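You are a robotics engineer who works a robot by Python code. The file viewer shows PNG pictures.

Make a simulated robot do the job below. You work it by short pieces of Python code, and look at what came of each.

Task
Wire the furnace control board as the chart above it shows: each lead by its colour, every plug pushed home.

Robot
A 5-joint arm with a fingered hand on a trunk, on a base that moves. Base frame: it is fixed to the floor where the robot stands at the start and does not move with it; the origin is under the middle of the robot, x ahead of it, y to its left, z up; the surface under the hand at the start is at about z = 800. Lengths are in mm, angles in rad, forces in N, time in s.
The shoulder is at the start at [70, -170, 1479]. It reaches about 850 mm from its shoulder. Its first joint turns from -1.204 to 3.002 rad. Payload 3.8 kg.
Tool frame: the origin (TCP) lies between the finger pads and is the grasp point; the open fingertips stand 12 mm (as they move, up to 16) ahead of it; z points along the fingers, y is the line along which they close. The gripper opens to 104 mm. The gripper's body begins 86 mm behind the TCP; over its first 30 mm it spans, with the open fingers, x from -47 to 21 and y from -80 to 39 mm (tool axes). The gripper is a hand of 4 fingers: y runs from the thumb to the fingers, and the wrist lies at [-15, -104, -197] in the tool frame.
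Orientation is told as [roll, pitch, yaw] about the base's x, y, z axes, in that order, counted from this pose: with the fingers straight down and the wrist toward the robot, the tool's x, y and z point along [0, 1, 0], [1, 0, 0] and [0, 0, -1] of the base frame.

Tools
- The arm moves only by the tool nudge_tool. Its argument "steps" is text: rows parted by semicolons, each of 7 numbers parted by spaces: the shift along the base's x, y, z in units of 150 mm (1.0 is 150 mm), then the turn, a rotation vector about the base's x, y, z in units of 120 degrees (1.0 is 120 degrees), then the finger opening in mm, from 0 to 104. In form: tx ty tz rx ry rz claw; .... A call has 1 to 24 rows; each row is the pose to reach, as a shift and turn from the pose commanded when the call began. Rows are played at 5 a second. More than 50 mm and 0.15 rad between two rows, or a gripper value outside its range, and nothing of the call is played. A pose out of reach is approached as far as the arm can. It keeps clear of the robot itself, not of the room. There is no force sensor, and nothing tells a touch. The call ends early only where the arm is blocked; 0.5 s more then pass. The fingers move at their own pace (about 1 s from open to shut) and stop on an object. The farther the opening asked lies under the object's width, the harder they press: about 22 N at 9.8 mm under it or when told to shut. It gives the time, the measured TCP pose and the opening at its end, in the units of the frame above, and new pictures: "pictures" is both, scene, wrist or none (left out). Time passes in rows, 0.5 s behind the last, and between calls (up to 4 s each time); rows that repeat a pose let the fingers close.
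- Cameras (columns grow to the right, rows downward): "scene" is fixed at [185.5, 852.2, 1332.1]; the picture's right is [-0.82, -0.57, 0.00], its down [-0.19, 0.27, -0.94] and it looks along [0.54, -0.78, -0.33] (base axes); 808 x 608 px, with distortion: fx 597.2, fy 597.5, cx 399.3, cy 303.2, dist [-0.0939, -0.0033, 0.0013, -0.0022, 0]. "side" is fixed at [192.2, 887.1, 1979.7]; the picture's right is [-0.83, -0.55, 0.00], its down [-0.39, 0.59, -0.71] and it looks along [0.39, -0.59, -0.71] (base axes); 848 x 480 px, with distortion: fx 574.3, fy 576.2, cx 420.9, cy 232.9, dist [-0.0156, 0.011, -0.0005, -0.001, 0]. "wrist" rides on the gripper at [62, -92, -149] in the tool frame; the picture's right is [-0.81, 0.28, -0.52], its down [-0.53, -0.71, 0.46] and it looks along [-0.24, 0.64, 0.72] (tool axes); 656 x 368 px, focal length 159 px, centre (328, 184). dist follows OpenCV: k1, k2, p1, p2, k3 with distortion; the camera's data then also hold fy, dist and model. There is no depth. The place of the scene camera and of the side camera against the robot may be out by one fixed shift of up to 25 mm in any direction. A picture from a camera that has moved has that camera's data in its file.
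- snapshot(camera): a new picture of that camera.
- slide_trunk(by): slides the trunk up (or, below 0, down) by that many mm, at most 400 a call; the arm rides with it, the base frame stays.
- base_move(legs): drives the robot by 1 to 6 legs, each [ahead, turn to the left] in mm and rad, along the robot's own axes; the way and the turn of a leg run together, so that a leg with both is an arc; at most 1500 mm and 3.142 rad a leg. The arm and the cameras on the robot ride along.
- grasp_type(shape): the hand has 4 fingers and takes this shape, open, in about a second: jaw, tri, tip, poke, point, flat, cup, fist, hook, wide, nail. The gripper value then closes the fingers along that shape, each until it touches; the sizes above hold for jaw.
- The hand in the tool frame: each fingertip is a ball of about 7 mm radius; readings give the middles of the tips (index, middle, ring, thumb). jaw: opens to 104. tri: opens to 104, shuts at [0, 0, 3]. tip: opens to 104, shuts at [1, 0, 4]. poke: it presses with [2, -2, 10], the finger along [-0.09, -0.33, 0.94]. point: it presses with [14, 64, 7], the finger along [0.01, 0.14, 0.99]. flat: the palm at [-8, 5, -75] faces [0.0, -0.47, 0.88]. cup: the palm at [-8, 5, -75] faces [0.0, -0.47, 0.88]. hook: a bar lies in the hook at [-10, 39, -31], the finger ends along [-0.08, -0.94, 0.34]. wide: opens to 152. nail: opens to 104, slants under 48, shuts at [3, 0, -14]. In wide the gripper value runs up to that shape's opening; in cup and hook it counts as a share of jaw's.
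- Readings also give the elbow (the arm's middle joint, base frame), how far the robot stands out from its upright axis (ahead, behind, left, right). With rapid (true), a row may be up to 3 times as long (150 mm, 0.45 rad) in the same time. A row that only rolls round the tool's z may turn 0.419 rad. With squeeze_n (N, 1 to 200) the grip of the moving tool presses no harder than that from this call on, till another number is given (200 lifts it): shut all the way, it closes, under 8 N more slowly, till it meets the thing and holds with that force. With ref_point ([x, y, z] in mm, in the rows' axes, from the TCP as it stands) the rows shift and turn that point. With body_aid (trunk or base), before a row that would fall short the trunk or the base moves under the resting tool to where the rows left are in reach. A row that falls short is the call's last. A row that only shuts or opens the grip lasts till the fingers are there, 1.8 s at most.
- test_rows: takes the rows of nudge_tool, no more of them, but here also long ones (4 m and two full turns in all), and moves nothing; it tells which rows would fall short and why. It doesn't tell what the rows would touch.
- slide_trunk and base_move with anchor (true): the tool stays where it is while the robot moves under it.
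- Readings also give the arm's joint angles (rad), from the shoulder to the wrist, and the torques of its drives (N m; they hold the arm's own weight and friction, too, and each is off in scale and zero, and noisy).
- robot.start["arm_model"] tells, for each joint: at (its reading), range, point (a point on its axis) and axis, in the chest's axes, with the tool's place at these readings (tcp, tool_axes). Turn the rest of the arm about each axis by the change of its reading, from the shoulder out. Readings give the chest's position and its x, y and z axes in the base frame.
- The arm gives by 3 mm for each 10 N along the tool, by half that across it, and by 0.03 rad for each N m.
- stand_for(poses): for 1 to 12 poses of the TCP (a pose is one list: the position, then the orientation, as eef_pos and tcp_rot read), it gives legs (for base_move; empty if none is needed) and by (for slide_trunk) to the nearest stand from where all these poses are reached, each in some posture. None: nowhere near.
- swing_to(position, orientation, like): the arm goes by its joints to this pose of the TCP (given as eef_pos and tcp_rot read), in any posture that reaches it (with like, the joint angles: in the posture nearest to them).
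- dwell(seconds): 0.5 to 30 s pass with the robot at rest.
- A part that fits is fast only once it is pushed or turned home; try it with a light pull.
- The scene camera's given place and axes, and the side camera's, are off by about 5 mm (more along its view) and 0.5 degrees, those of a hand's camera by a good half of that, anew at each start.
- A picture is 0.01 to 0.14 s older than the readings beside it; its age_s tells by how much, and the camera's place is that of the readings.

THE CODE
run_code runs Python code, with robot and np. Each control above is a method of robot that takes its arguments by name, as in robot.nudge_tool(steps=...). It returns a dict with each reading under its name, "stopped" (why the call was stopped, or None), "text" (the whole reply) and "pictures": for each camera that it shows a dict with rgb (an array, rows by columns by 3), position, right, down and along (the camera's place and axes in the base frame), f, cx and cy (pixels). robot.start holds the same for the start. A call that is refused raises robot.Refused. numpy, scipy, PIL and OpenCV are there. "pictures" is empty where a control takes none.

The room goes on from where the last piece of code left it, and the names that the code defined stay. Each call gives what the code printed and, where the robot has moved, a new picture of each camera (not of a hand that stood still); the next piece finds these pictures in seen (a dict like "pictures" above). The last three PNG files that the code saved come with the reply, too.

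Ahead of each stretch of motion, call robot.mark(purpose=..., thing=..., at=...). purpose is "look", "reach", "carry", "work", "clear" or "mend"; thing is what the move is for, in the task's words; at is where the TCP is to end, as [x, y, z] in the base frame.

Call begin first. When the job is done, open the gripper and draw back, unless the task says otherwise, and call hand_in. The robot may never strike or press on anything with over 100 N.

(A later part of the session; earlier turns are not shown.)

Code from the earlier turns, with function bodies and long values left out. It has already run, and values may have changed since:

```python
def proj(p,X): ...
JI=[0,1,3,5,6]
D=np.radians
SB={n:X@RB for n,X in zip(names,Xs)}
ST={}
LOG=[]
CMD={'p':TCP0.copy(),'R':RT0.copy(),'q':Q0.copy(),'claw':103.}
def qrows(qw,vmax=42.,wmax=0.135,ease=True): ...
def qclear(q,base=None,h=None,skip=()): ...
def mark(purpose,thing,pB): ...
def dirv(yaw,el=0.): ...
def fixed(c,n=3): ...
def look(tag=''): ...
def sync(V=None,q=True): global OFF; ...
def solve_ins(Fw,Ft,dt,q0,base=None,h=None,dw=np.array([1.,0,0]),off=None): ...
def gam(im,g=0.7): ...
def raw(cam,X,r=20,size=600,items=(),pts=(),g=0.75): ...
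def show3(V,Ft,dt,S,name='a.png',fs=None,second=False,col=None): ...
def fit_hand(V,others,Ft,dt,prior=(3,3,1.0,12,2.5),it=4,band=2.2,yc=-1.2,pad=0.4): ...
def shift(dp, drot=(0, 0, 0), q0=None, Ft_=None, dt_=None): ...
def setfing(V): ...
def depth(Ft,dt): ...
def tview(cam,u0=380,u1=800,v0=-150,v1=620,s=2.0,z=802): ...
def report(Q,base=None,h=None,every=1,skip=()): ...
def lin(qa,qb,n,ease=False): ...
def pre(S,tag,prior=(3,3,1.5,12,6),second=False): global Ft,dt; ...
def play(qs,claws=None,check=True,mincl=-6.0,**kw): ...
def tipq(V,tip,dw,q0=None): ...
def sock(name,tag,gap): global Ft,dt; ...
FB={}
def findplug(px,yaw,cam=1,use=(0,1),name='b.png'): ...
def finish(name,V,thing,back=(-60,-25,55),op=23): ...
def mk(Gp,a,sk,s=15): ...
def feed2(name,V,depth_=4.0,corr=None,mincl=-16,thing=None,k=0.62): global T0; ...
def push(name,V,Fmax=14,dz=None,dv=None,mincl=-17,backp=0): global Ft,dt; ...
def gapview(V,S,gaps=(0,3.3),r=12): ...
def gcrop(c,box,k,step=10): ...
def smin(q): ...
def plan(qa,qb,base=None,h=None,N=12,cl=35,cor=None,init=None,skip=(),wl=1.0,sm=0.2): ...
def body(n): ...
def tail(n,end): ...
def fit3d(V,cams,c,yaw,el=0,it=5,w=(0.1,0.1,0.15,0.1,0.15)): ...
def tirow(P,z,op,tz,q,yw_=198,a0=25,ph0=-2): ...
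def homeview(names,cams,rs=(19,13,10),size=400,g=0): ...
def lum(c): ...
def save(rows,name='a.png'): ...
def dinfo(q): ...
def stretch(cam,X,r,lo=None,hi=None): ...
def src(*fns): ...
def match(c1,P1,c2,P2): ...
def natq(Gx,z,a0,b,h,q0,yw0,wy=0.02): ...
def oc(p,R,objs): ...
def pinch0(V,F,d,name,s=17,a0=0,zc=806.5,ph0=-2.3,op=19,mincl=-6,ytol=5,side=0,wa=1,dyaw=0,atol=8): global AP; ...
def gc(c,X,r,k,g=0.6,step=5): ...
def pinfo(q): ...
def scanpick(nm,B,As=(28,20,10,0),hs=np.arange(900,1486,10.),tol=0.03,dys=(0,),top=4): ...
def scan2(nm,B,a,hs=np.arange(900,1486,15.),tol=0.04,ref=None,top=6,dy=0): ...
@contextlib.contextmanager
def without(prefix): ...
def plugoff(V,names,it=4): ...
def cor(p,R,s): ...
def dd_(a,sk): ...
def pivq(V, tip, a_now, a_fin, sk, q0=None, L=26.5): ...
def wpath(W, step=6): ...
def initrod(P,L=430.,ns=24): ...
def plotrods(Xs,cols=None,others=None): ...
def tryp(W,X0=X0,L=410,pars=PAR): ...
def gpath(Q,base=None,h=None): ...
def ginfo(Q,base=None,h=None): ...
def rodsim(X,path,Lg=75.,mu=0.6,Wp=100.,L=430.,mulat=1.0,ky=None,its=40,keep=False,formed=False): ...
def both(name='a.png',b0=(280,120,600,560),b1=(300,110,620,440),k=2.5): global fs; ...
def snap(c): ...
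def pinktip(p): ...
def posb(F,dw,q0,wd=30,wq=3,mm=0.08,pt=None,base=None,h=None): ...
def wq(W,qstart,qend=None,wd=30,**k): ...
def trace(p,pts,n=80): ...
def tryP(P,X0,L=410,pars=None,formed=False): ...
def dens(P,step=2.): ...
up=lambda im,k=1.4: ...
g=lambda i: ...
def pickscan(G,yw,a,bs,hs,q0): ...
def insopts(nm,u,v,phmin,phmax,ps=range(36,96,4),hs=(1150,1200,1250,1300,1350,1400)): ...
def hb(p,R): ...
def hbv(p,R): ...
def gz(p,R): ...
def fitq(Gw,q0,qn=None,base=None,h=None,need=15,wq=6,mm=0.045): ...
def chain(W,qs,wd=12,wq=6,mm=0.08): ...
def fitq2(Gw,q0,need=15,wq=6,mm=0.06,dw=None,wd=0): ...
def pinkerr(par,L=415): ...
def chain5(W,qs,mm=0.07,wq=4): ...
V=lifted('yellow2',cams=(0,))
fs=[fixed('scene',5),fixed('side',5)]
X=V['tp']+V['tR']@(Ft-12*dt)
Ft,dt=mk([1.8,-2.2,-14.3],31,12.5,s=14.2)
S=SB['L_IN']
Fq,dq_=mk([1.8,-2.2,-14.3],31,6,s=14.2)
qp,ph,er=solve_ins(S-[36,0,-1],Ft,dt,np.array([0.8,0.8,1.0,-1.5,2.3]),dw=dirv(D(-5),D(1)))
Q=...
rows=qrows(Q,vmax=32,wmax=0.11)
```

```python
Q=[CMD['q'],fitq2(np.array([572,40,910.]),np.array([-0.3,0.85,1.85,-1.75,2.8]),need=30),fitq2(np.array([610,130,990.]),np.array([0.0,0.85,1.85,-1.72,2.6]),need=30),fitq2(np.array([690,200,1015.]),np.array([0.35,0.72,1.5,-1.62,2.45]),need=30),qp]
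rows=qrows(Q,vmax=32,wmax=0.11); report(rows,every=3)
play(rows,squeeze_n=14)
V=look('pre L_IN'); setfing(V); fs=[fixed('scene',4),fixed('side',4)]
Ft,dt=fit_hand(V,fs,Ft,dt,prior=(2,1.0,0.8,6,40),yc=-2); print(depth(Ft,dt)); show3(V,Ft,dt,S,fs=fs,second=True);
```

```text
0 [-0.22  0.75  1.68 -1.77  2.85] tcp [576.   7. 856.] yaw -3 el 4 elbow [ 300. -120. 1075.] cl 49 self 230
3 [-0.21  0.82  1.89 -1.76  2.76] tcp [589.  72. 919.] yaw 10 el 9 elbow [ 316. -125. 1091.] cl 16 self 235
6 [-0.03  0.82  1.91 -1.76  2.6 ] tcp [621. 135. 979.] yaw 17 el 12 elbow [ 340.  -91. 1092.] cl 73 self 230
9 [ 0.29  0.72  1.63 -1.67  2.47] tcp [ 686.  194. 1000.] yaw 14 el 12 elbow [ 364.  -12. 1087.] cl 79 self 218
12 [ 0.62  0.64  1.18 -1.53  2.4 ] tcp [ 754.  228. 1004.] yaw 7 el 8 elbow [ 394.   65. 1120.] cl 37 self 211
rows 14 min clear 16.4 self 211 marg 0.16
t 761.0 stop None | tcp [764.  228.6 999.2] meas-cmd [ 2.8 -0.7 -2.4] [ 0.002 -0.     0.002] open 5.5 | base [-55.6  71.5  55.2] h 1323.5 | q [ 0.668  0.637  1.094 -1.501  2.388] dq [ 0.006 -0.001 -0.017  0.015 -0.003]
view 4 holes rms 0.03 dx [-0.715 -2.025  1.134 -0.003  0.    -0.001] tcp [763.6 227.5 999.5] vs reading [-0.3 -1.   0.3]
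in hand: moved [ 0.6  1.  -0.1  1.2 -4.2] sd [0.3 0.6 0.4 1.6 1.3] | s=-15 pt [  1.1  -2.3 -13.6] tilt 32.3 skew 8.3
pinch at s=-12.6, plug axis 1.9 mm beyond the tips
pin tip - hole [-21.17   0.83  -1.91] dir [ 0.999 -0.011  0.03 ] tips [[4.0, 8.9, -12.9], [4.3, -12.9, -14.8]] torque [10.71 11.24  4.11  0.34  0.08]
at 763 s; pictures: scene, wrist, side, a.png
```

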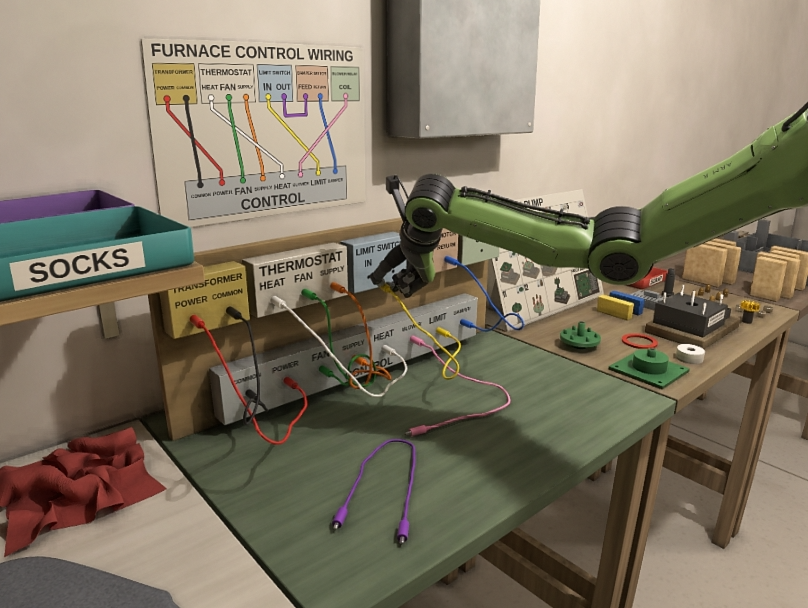

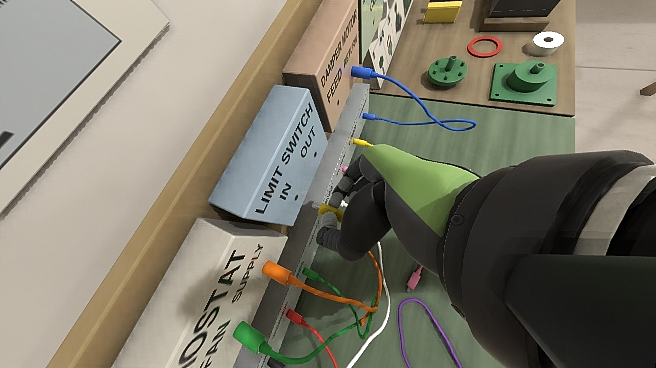

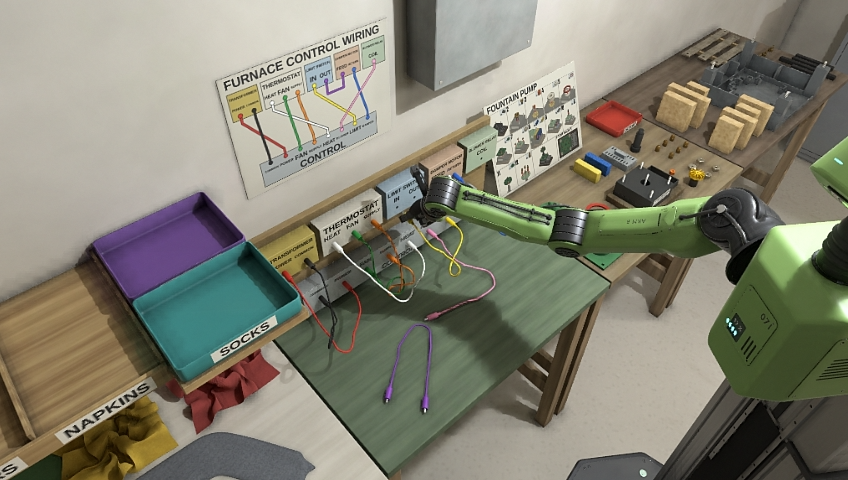

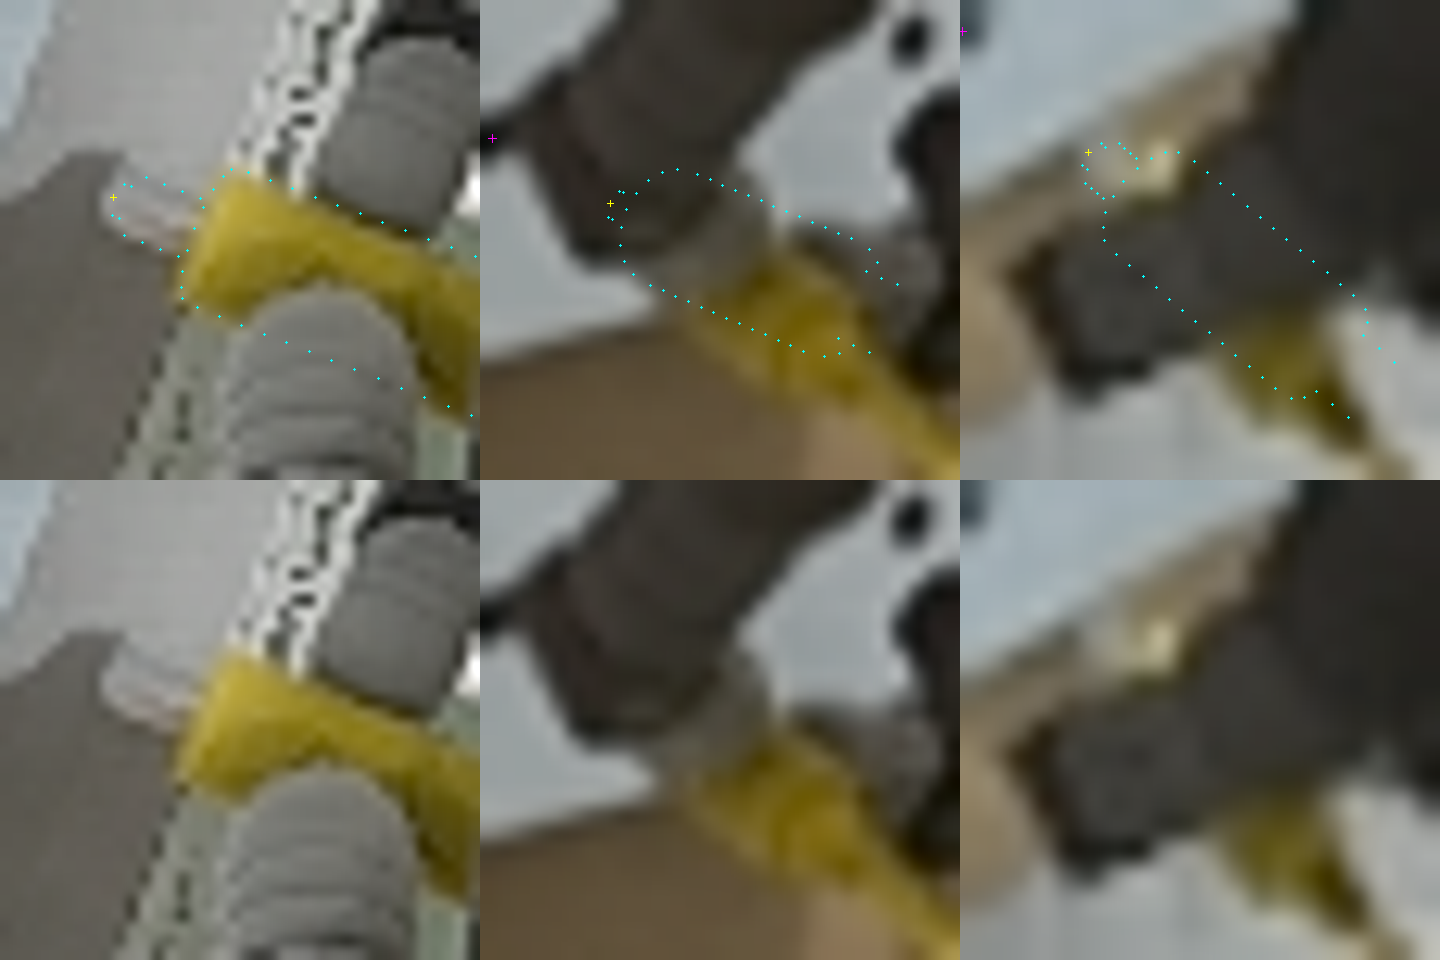

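```python
ims=[]; sols=[]
for a,sk in ((15,12),(5,8),(20,18)):
    F_,d_=fit_hand(V,fs,*mk([2.5,-2.2,-13.6],a,sk,s=14),prior=(3,2.0,1.0,12,60),yc=-2,band=2.8); print(depth(F_,d_)); it=[(V['tp']+V['tR']@F_,V['tR']@d_)]; sols.append((F_,d_)); print((it[0][0]+10*it[0][1]-S).round(1),it[0][1].round(3))
    ims.append([raw(c,it[0][0]-12*it[0][1],r=r_,size=440,items=it) for c,r_ in zip([V['cam']]+fs,(22,15,12))])
save(ims)
```

```text
in hand: moved [-0.   3.6  1.2  6.2 -7.6] sd [0.1 0.4 0.3 1.6 1.3] | s=-15 pt [  0.4  -1.2 -10.5] tilt 21.1 skew 4.4
pinch at s=-12.8, plug axis 4.5 mm beyond the tips
[-20.6   0.7   0.1] [ 0.972 -0.035  0.231]
in hand: moved [-0.7  3.3  1.2 16.  -3.8] sd [0.2 0.4 0.3 1.6 1.3] | s=-15 pt [  0.4  -1.2 -10.5] tilt 20.6 skew 4.0
pinch at s=-12.7, plug axis 4.5 mm beyond the tips
[-20.6   0.7   0.3] [ 0.97  -0.033  0.242]
in hand: moved [  0.4   3.6   1.2   0.7 -14.3] sd [0.2 0.4 0.3 1.6 1.3] | s=-15 pt [  0.4  -1.3 -10.5] tilt 20.7 skew 4.0
pinch at s=-12.7, plug axis 4.4 mm beyond the tips
[-20.7   0.8   0.4] [ 0.97  -0.033  0.241]
at 763 s; pictures: a.png
```

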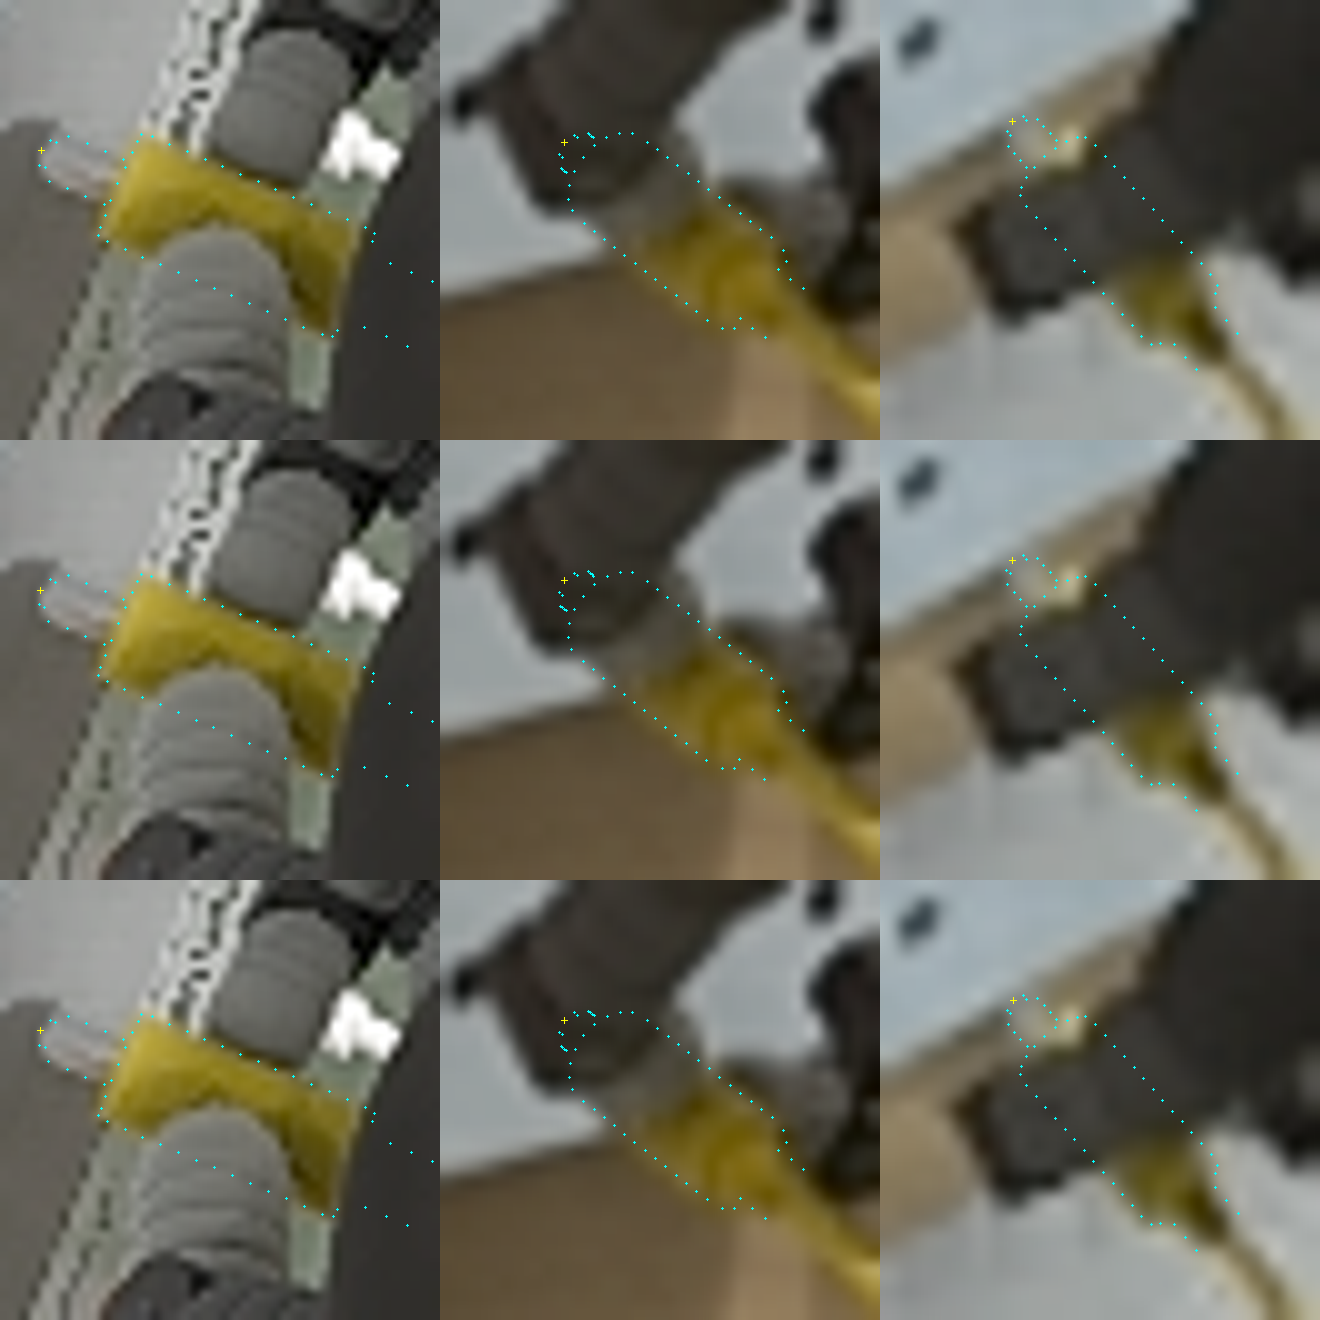

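```python
Ft,dt=sols[2]; qb=tipq(V,S+[-3.8,0,0],dirv(0,D(3))); print(qb.round(2),qclear(qb)); qe=tipq(V,S+[16,0,1],dirv(0,D(3))); print(qe.round(2),qclear(qe),smin(qe))
mark('work','yellow plug into LIMIT SWITCH IN',S-[13,0,9]); play(lin(CMD['q'],qb,4),mincl=-8)
V=pre(S,'near L_IN',prior=(1,1.0,0.6,4,8)); T0=np.array(LOG[-1]['joint torques'])[JI]; print(list(V['obs']))
```

```text
[ 0.91  0.63  0.76 -1.52  2.19] ((20.2, 0, 'upper'), 225)
[ 1.03  0.64  0.55 -1.39  2.16] ((0.3, 0, 'upper'), 234) 0.2190117439583897
t 763.9 stop None | tcp [ 777.2  226.7 1002.9] meas-cmd [ 1.7 -1.1 -1.9] [ 0.002 -0.     0.001] open 5.9 | base [-55.6  71.8  55.2] h 1323.5 | q [ 0.916  0.63   0.744 -1.511  2.19 ] dq [ 0.003  0.001 -0.012  0.009 -0.003]
view 1 holes rms 0.03 dx [ 1.176 -3.068  0.317 -0.001 -0.001 -0.   ] tcp [ 776.8  225.5 1004.1] vs reading [-0.4 -1.2  1.2]
in hand: moved [-0.2  1.4  0.5  2.3  1.1] sd [0.1 0.4 0.3 1.5 1.2] | s=-15 pt [-0.3 -0.7 -9.3] tilt 23.0 skew 5.2
pinch at s=-12.5, plug axis 6.2 mm beyond the tips
pin tip - hole [-5.15 -0.23 -1.33] dir [ 1.    -0.001  0.008] tips [[4.0, 8.9, -12.9], [5.0, -13.4, -15.1]] torque [11.78  8.16  4.57  0.25  0.05]
['L_IN']
at 764 s; pictures: scene, wrist, side, a.png
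```

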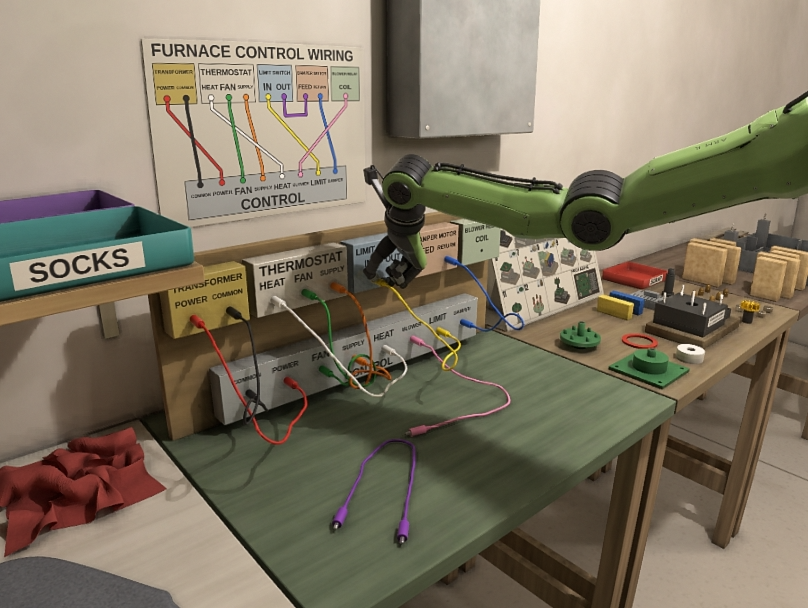

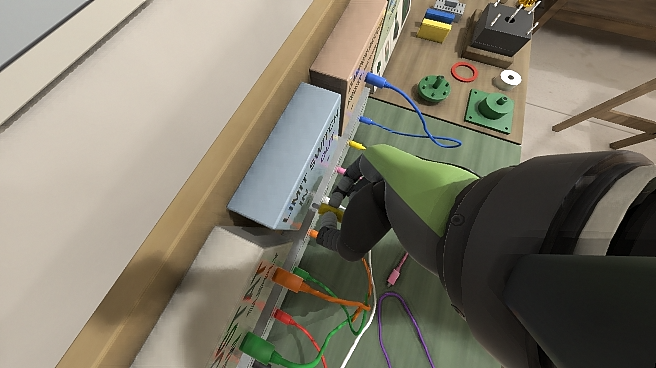

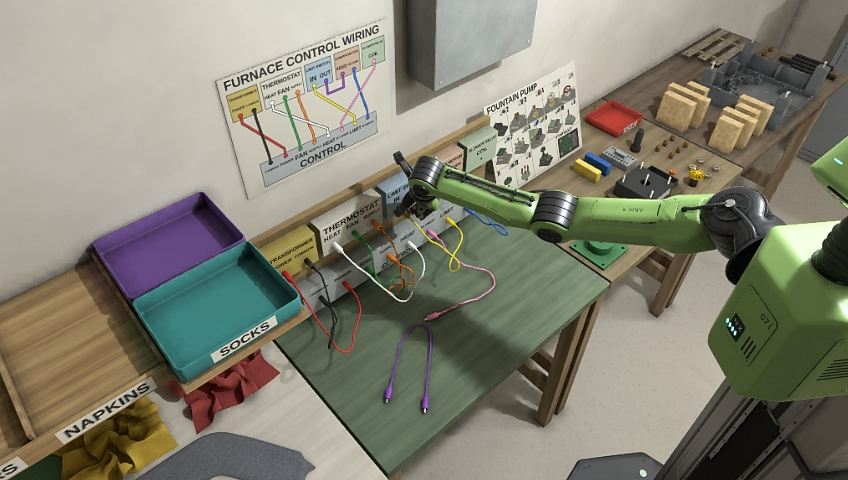

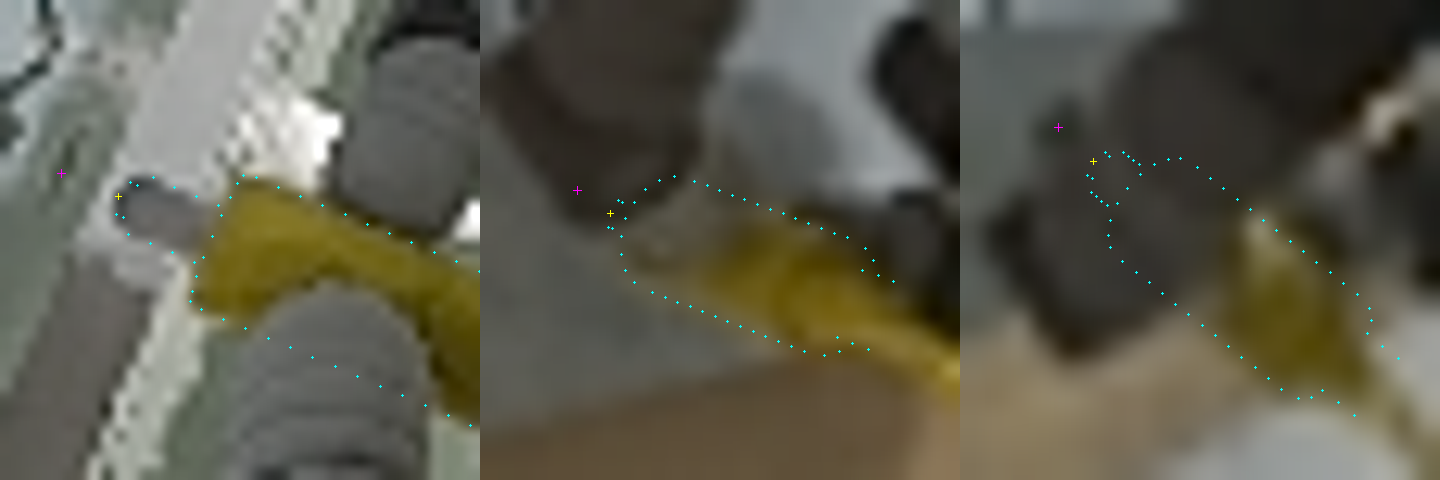

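```python
V=feed2('L_IN',V,corr=(5.1,0.2,0.7))
```

```text
t 765.4 stop None | tcp [ 784.7  226.2 1003.7] meas-cmd [-1.2 -1.5 -2.9] [-0.002 -0.002 -0.001] open 5.9 | base [-55.8  71.3  55.2] h 1323.5 | q [ 0.956  0.632  0.668 -1.457  2.182] dq [-0.012 -0.001  0.01   0.001  0.007]
view 0 holes rms 0.00 dx [0. 0. 0. 0. 0. 0.] tcp [ 785.9  227.7 1003.7] vs reading [ 1.2  1.5 -0. ]
gap 7.6 yaw 7.8 pitch 1.0 [ 2.7 -0. ] sd [0.2 0.5 1. ]
camera to face 26 in tool [ -0.7   0.4 -12.1] [ 0.9  -0.04  0.44]
force [3.5 1.7 0.5] [[3.1, 8.9, -13.4], [3.2, -13.2, -15.7]]
at 766 s; pictures: scene, wrist, side, a.png
```

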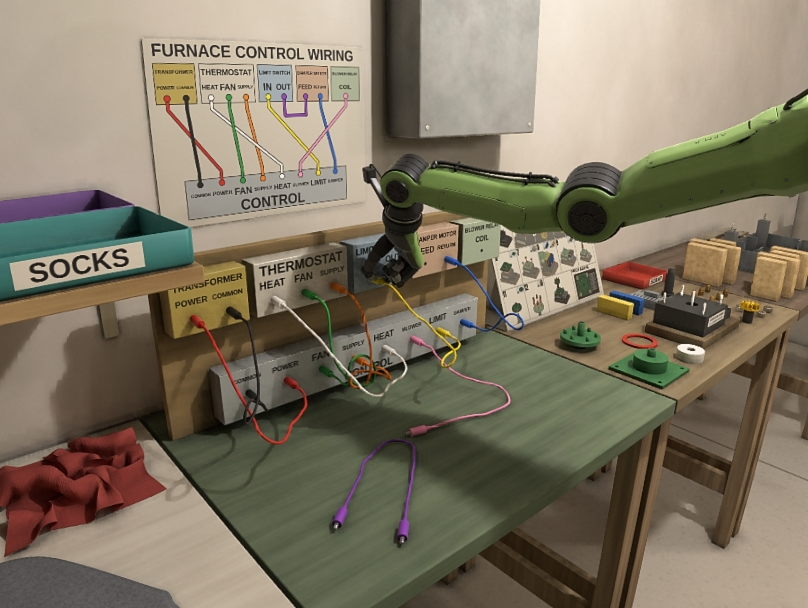

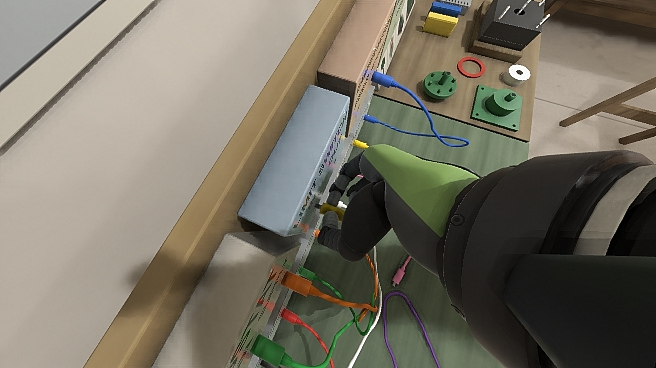

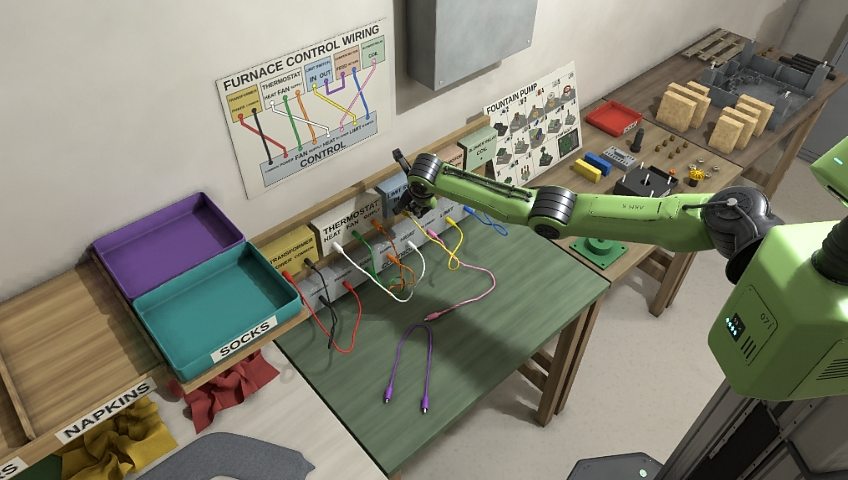

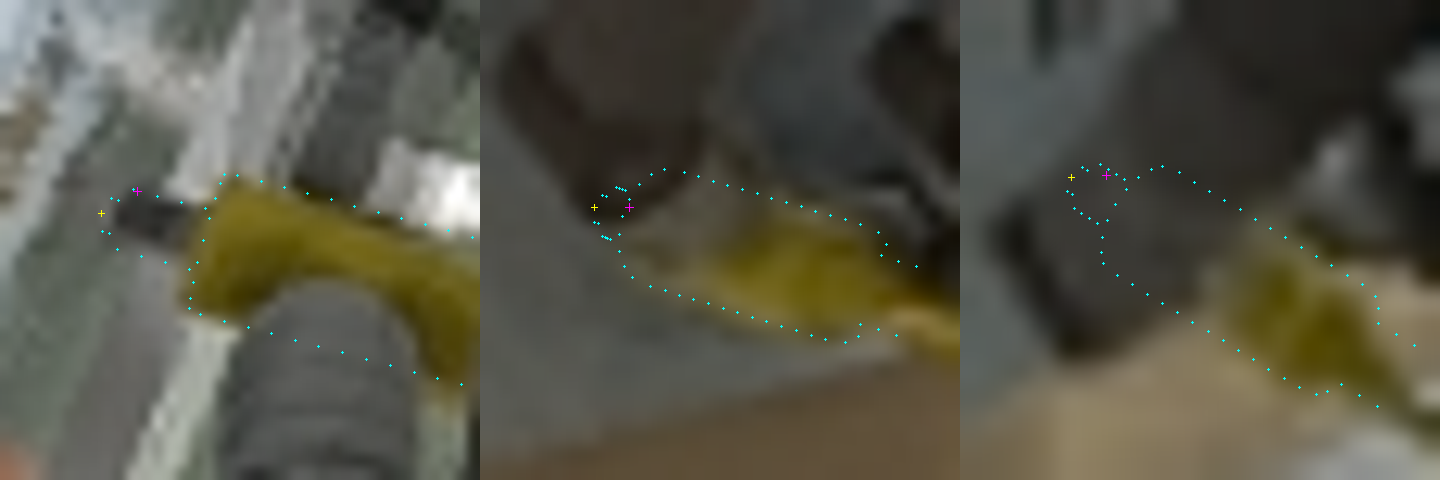

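```python
V['tp']=ST['p']+[-0.4,-1.2,0.6]; V['dw']=np.array([1.,0,0.01]); V['Fw']=S-[7.8,0,0]; V['gap']=7.8
V=push('L_IN',V,Fmax=14,dz=2.0); save([[gapview(V,S)]],'b.png')
```

```text
push [13.6  0.7  2. ]
t 767.8 stop None | tcp [ 795.6  227.5 1004.7] meas-cmd [-2.5 -1.3 -5.4] [-0.006  0.007 -0.   ] open 5.7 | base [-57.5  71.2  55.2] h 1323.8 | q [ 1.051  0.637  0.499 -1.356  2.154] dq [-0.01  -0.002  0.004 -0.003  0.005]
view 0 holes rms 0.00 dx [0. 0. 0. 0. 0. 0.] tcp [ 795.3  228.8 1004.9] vs reading [-0.3  1.3  0.2]
gap 1.4 yaw -3.5 pitch -6.8 [ 0.1 -0.9] sd [0.3 1.  1.8]
camera to face 15 in tool [ -3.7  -0.8 -13.4] [0.87 0.19 0.45]
force [13.5  3.3  2.5] [[2.9, 10.3, -13.6], [3.5, -11.2, -15.9]]
at 768 s; pictures: scene, wrist, side, a.png, b.png
```

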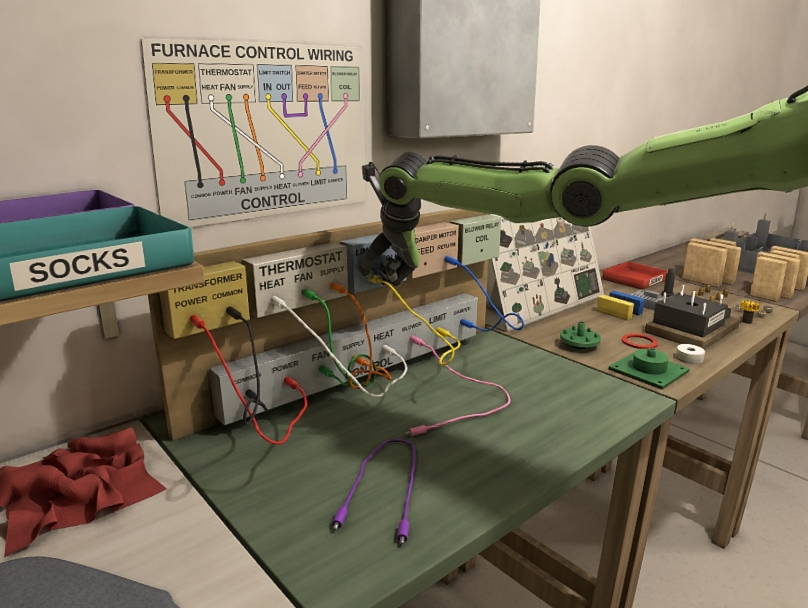

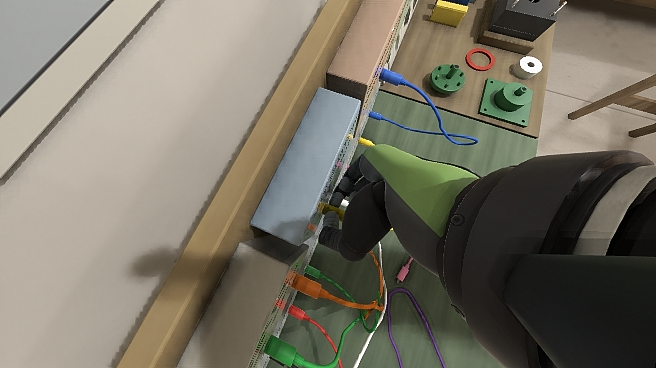

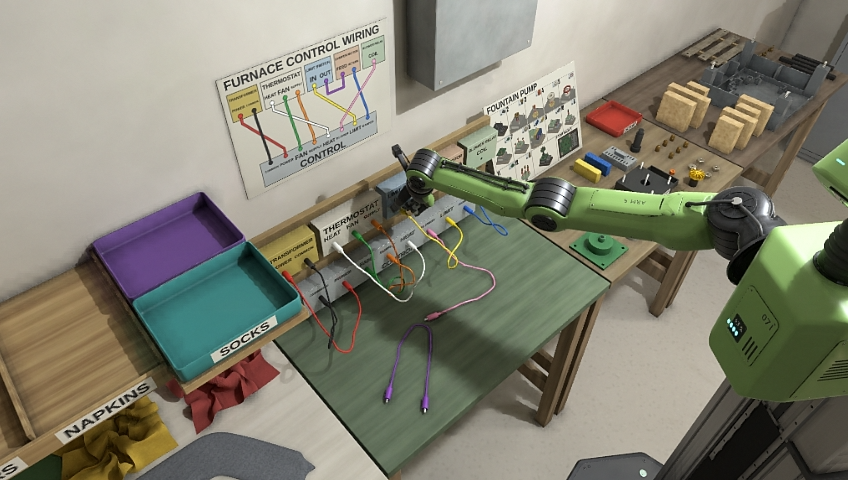

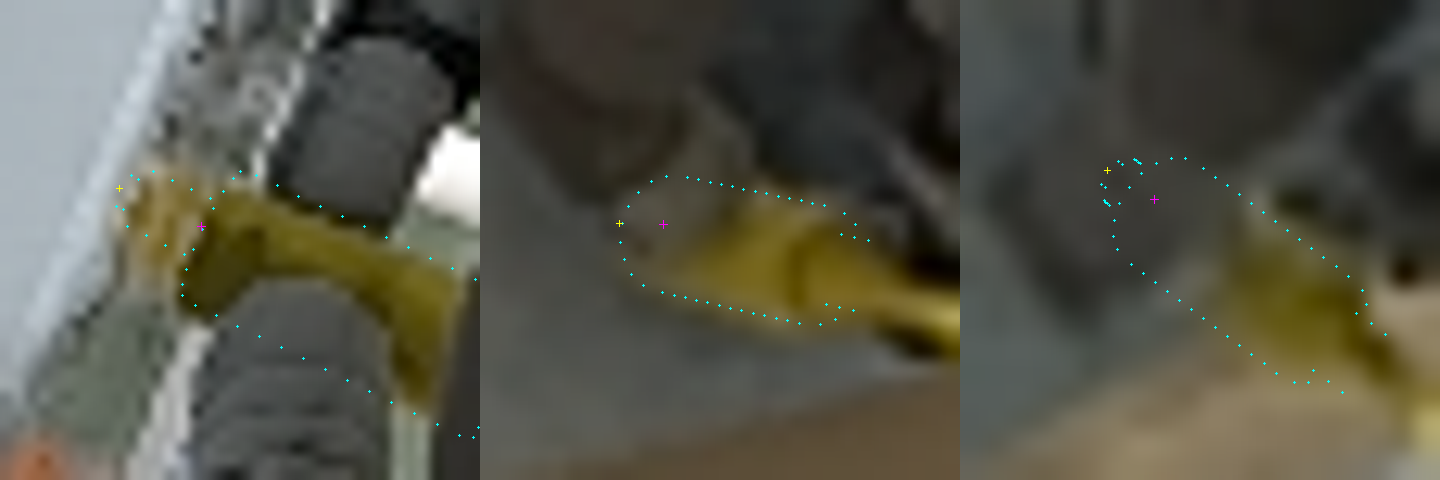

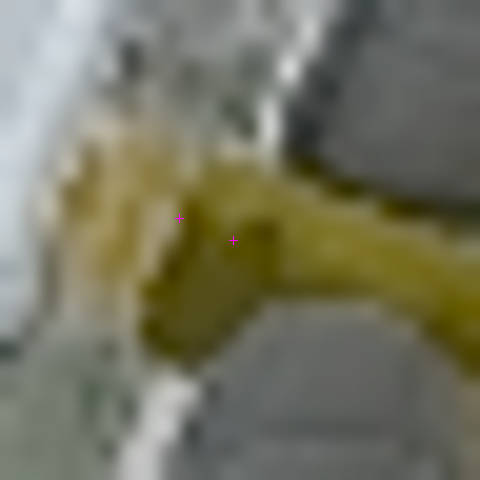

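```python
Ft,dt=V['tR'].T@(V['Fw']-V['tp']),V['tR'].T@V['dw']
play([shift(np.array([0.5,-0.6,-1.6])),shift(np.array([2.0,-0.8,-2.0]))],mincl=-17,squeeze_n=200); V=sock('L_IN','more',0.5); save([[gapview(V,S)]],'b.png')
```

```text
t 768.4 stop None | tcp [ 796.   227.6 1004.3] meas-cmd [-3.8  1.6 -6. ] [-0.008  0.004 -0.003] open 5.8 | base [-58.2  69.1  55.2] h 1325.0 | q [ 1.059  0.637  0.48  -1.34   2.154] dq [-0.016 -0.004  0.019 -0.012  0.008]
view 0 holes rms 0.00 dx [0. 0. 0. 0. 0. 0.] tcp [ 795.8  228.7 1005.6] vs reading [-0.1  1.1  1.3]
gap 0.9 yaw 0.9 pitch -4.7 [ 1.6 -0.6] sd [0.2 0.6 2. ]
camera to face 16 in tool [ -4.2  -0.6 -12.5] [0.88 0.11 0.46]
force [15.3  2.9  1.4] [[2.9, 10.3, -13.6], [3.5, -11.2, -15.9]]
at 768 s; pictures: scene, wrist, side, a.png, b.png
```

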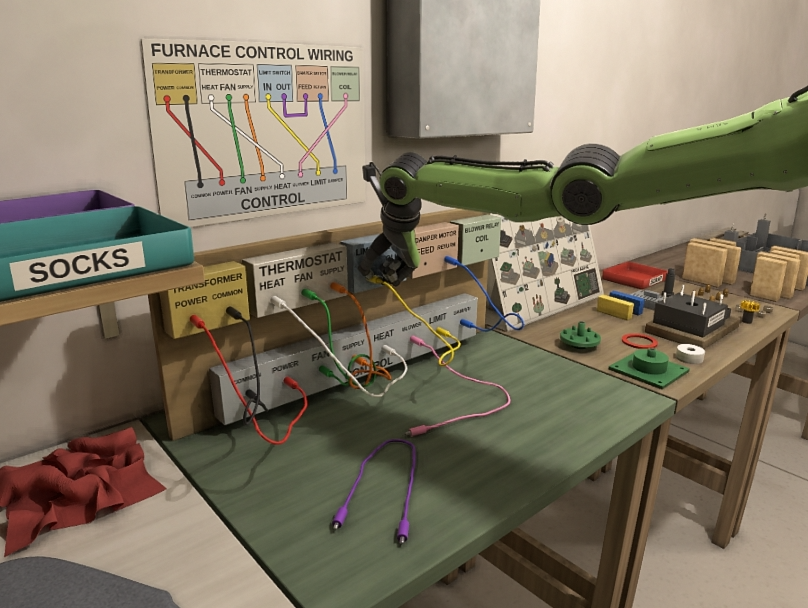

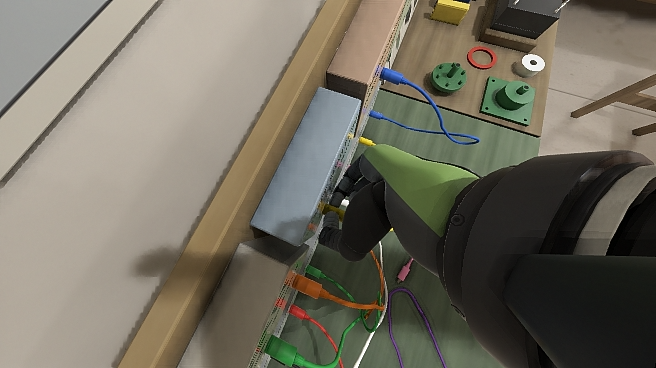

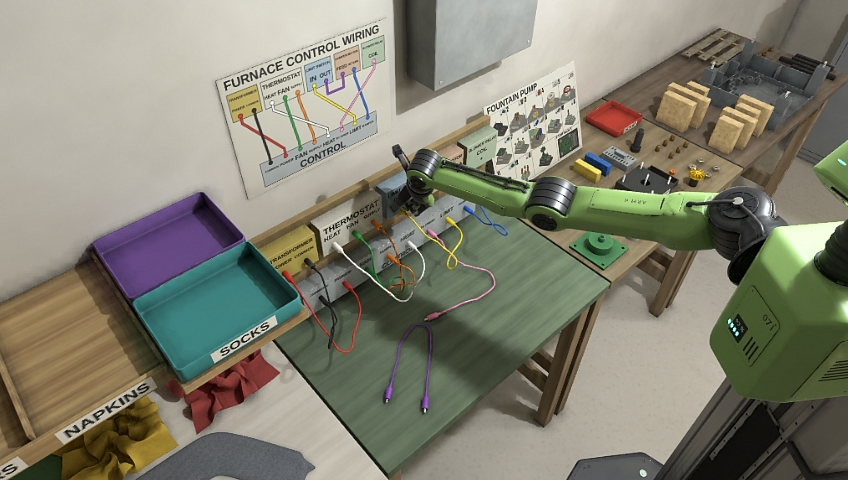

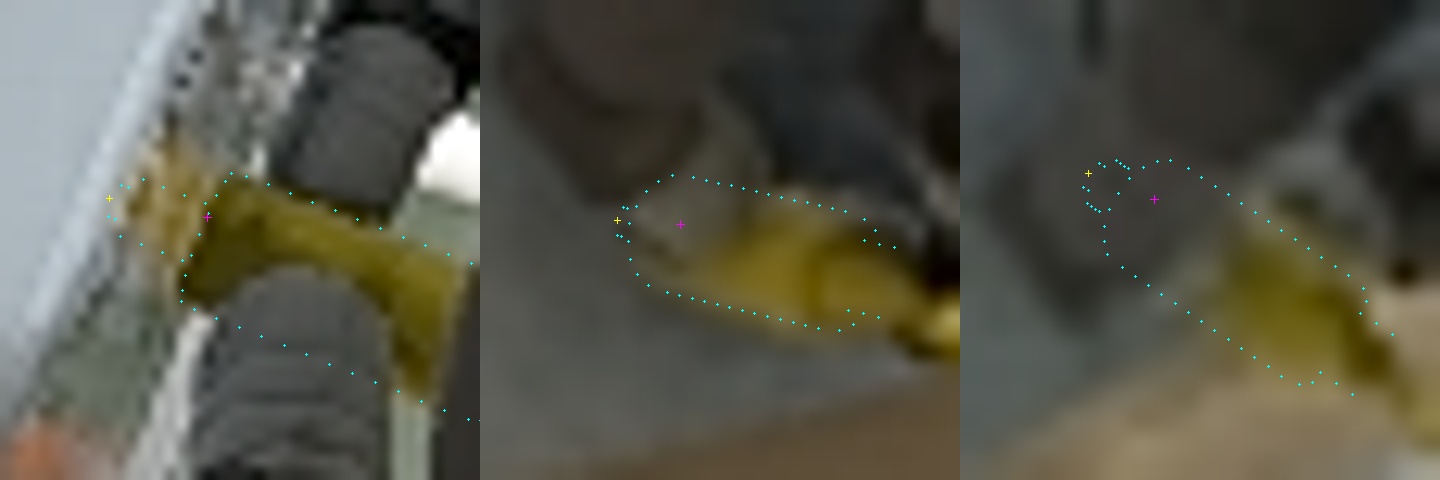

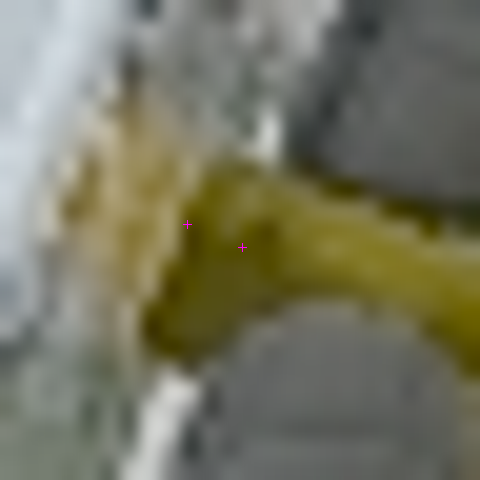

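```python
V=finish('L_IN',V,'yellow plug in LIMIT SWITCH IN',back=(-80,-5,45))
```

```text
t 769.4 stop None | tcp [ 794.6  226.6 1004.3] meas-cmd [1.6 0.8 1.2] [ 0.002 -0.007  0.001] open 6.2 | base [-54.7  70.7  55.2] h 1322.7 | q [ 0.995  0.635  0.595 -1.405  2.169] dq [-0.006 -0.001  0.007  0.003  0.003]
view 0 holes rms 0.00 dx [0. 0. 0. 0. 0. 0.] tcp [ 791.7  227.5 1004.8] vs reading [-2.9  0.9  0.5]
gap 0.9 yaw -0.5 pitch -0.1 [ 1.4 -0. ] sd [0.3 1.  1.2]
pull force [-3.4  1.7 -1.3]
t 772.2 stop None | tcp [ 711.7  218.3 1047.5] meas-cmd [-1.4 -1.2  0.7] [-0.004 -0.002  0.001] open 22.4 | base [-55.   70.6  55.2] h 1322.7 | q [ 0.653  0.658  1.351 -1.862  2.248] dq [-0.004  0.002  0.007 -0.002  0.002]
view 3 holes rms 0.24 dx [-0.502 -0.693  0.012 -0.003  0.001 -0.001] tcp [ 711.5  218.9 1048.2] vs reading [-0.3  0.6  0.7]
gap 0.0 yaw -0.7 pitch 2.1 [0.2 0.6] sd [0.2 0.4 0.8]
camera to face 117 in tool [50.5 19.4 64.3] [0.9  0.16 0.42]
at 772 s; pictures: scene, wrist, side, a.png
```

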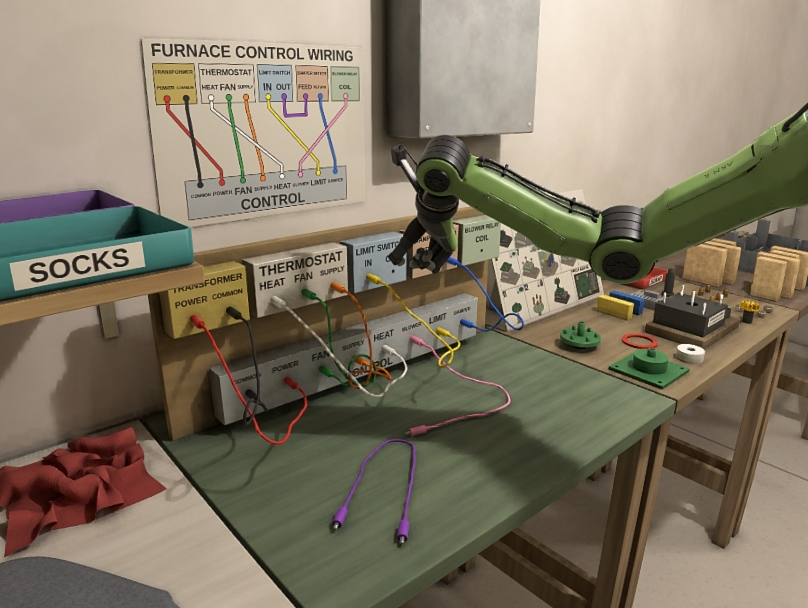

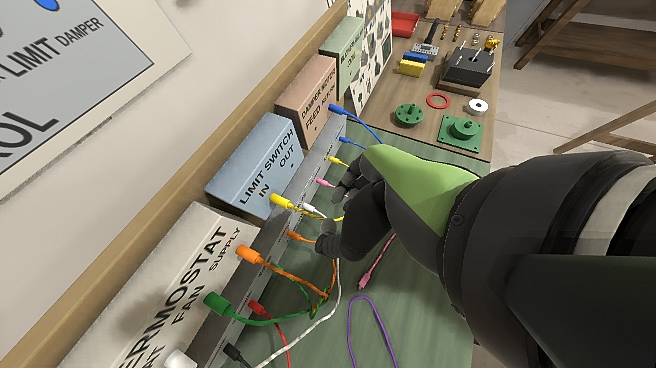

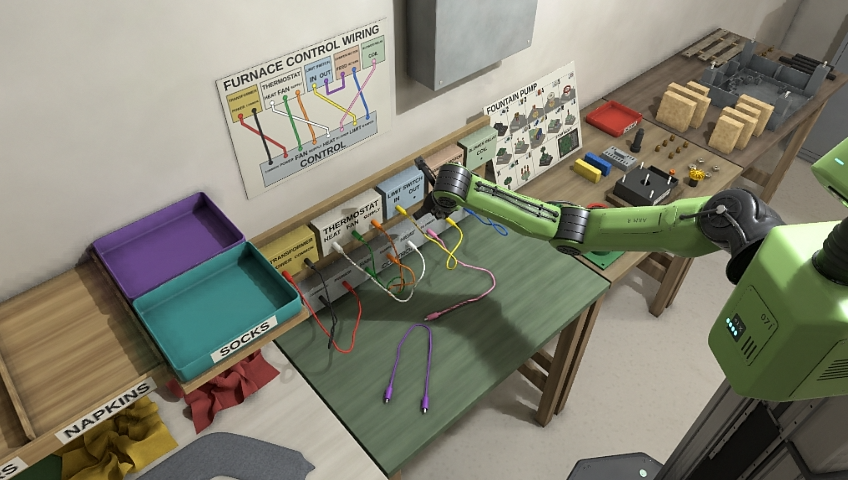

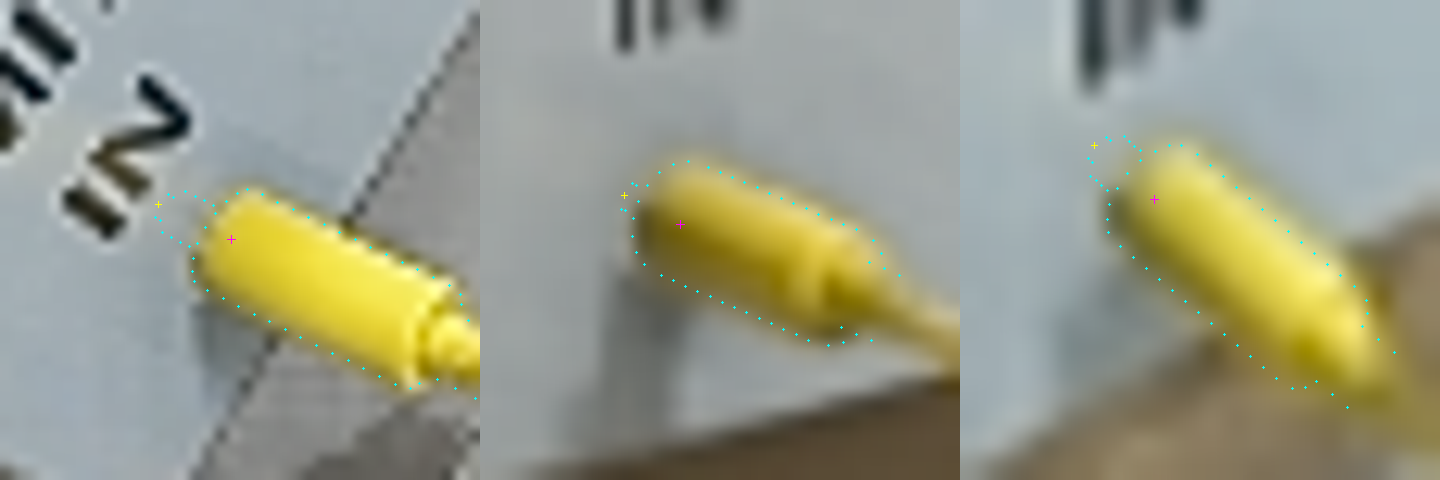

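```python
fs=[fixed('scene',5),fixed('side',5)]
save([[gam(tview(fs[1],380,720,150,560,2.4),0.8),gam(tview(fs[0],380,720,150,560,2.4),0.8)]])
save([[gcrop(fs[0],(355,260,535,445),5,10),gcrop(fs[1],(375,165,555,350),5,10)]],'b.png')
FA,dA,_=findplug((425,403),129,name='c.png'); FB['purple2']=(FA,dA); FB_,dB,_=findplug((389,392),128,name='c.png'); FB['purple1']=(FB_,dB)
save([[gam(tview(fs[1],380,720,150,560,2.4),0.8),gam(tview(fs[0],380,720,150,560,2.4),0.8)]])
```

```text
plug front [428.2 461.9 805.5] yaw 134.1
plug front [502.8 509.9 805.5] yaw 127.6
at 772 s; pictures: b.png, c.png, a.png
```

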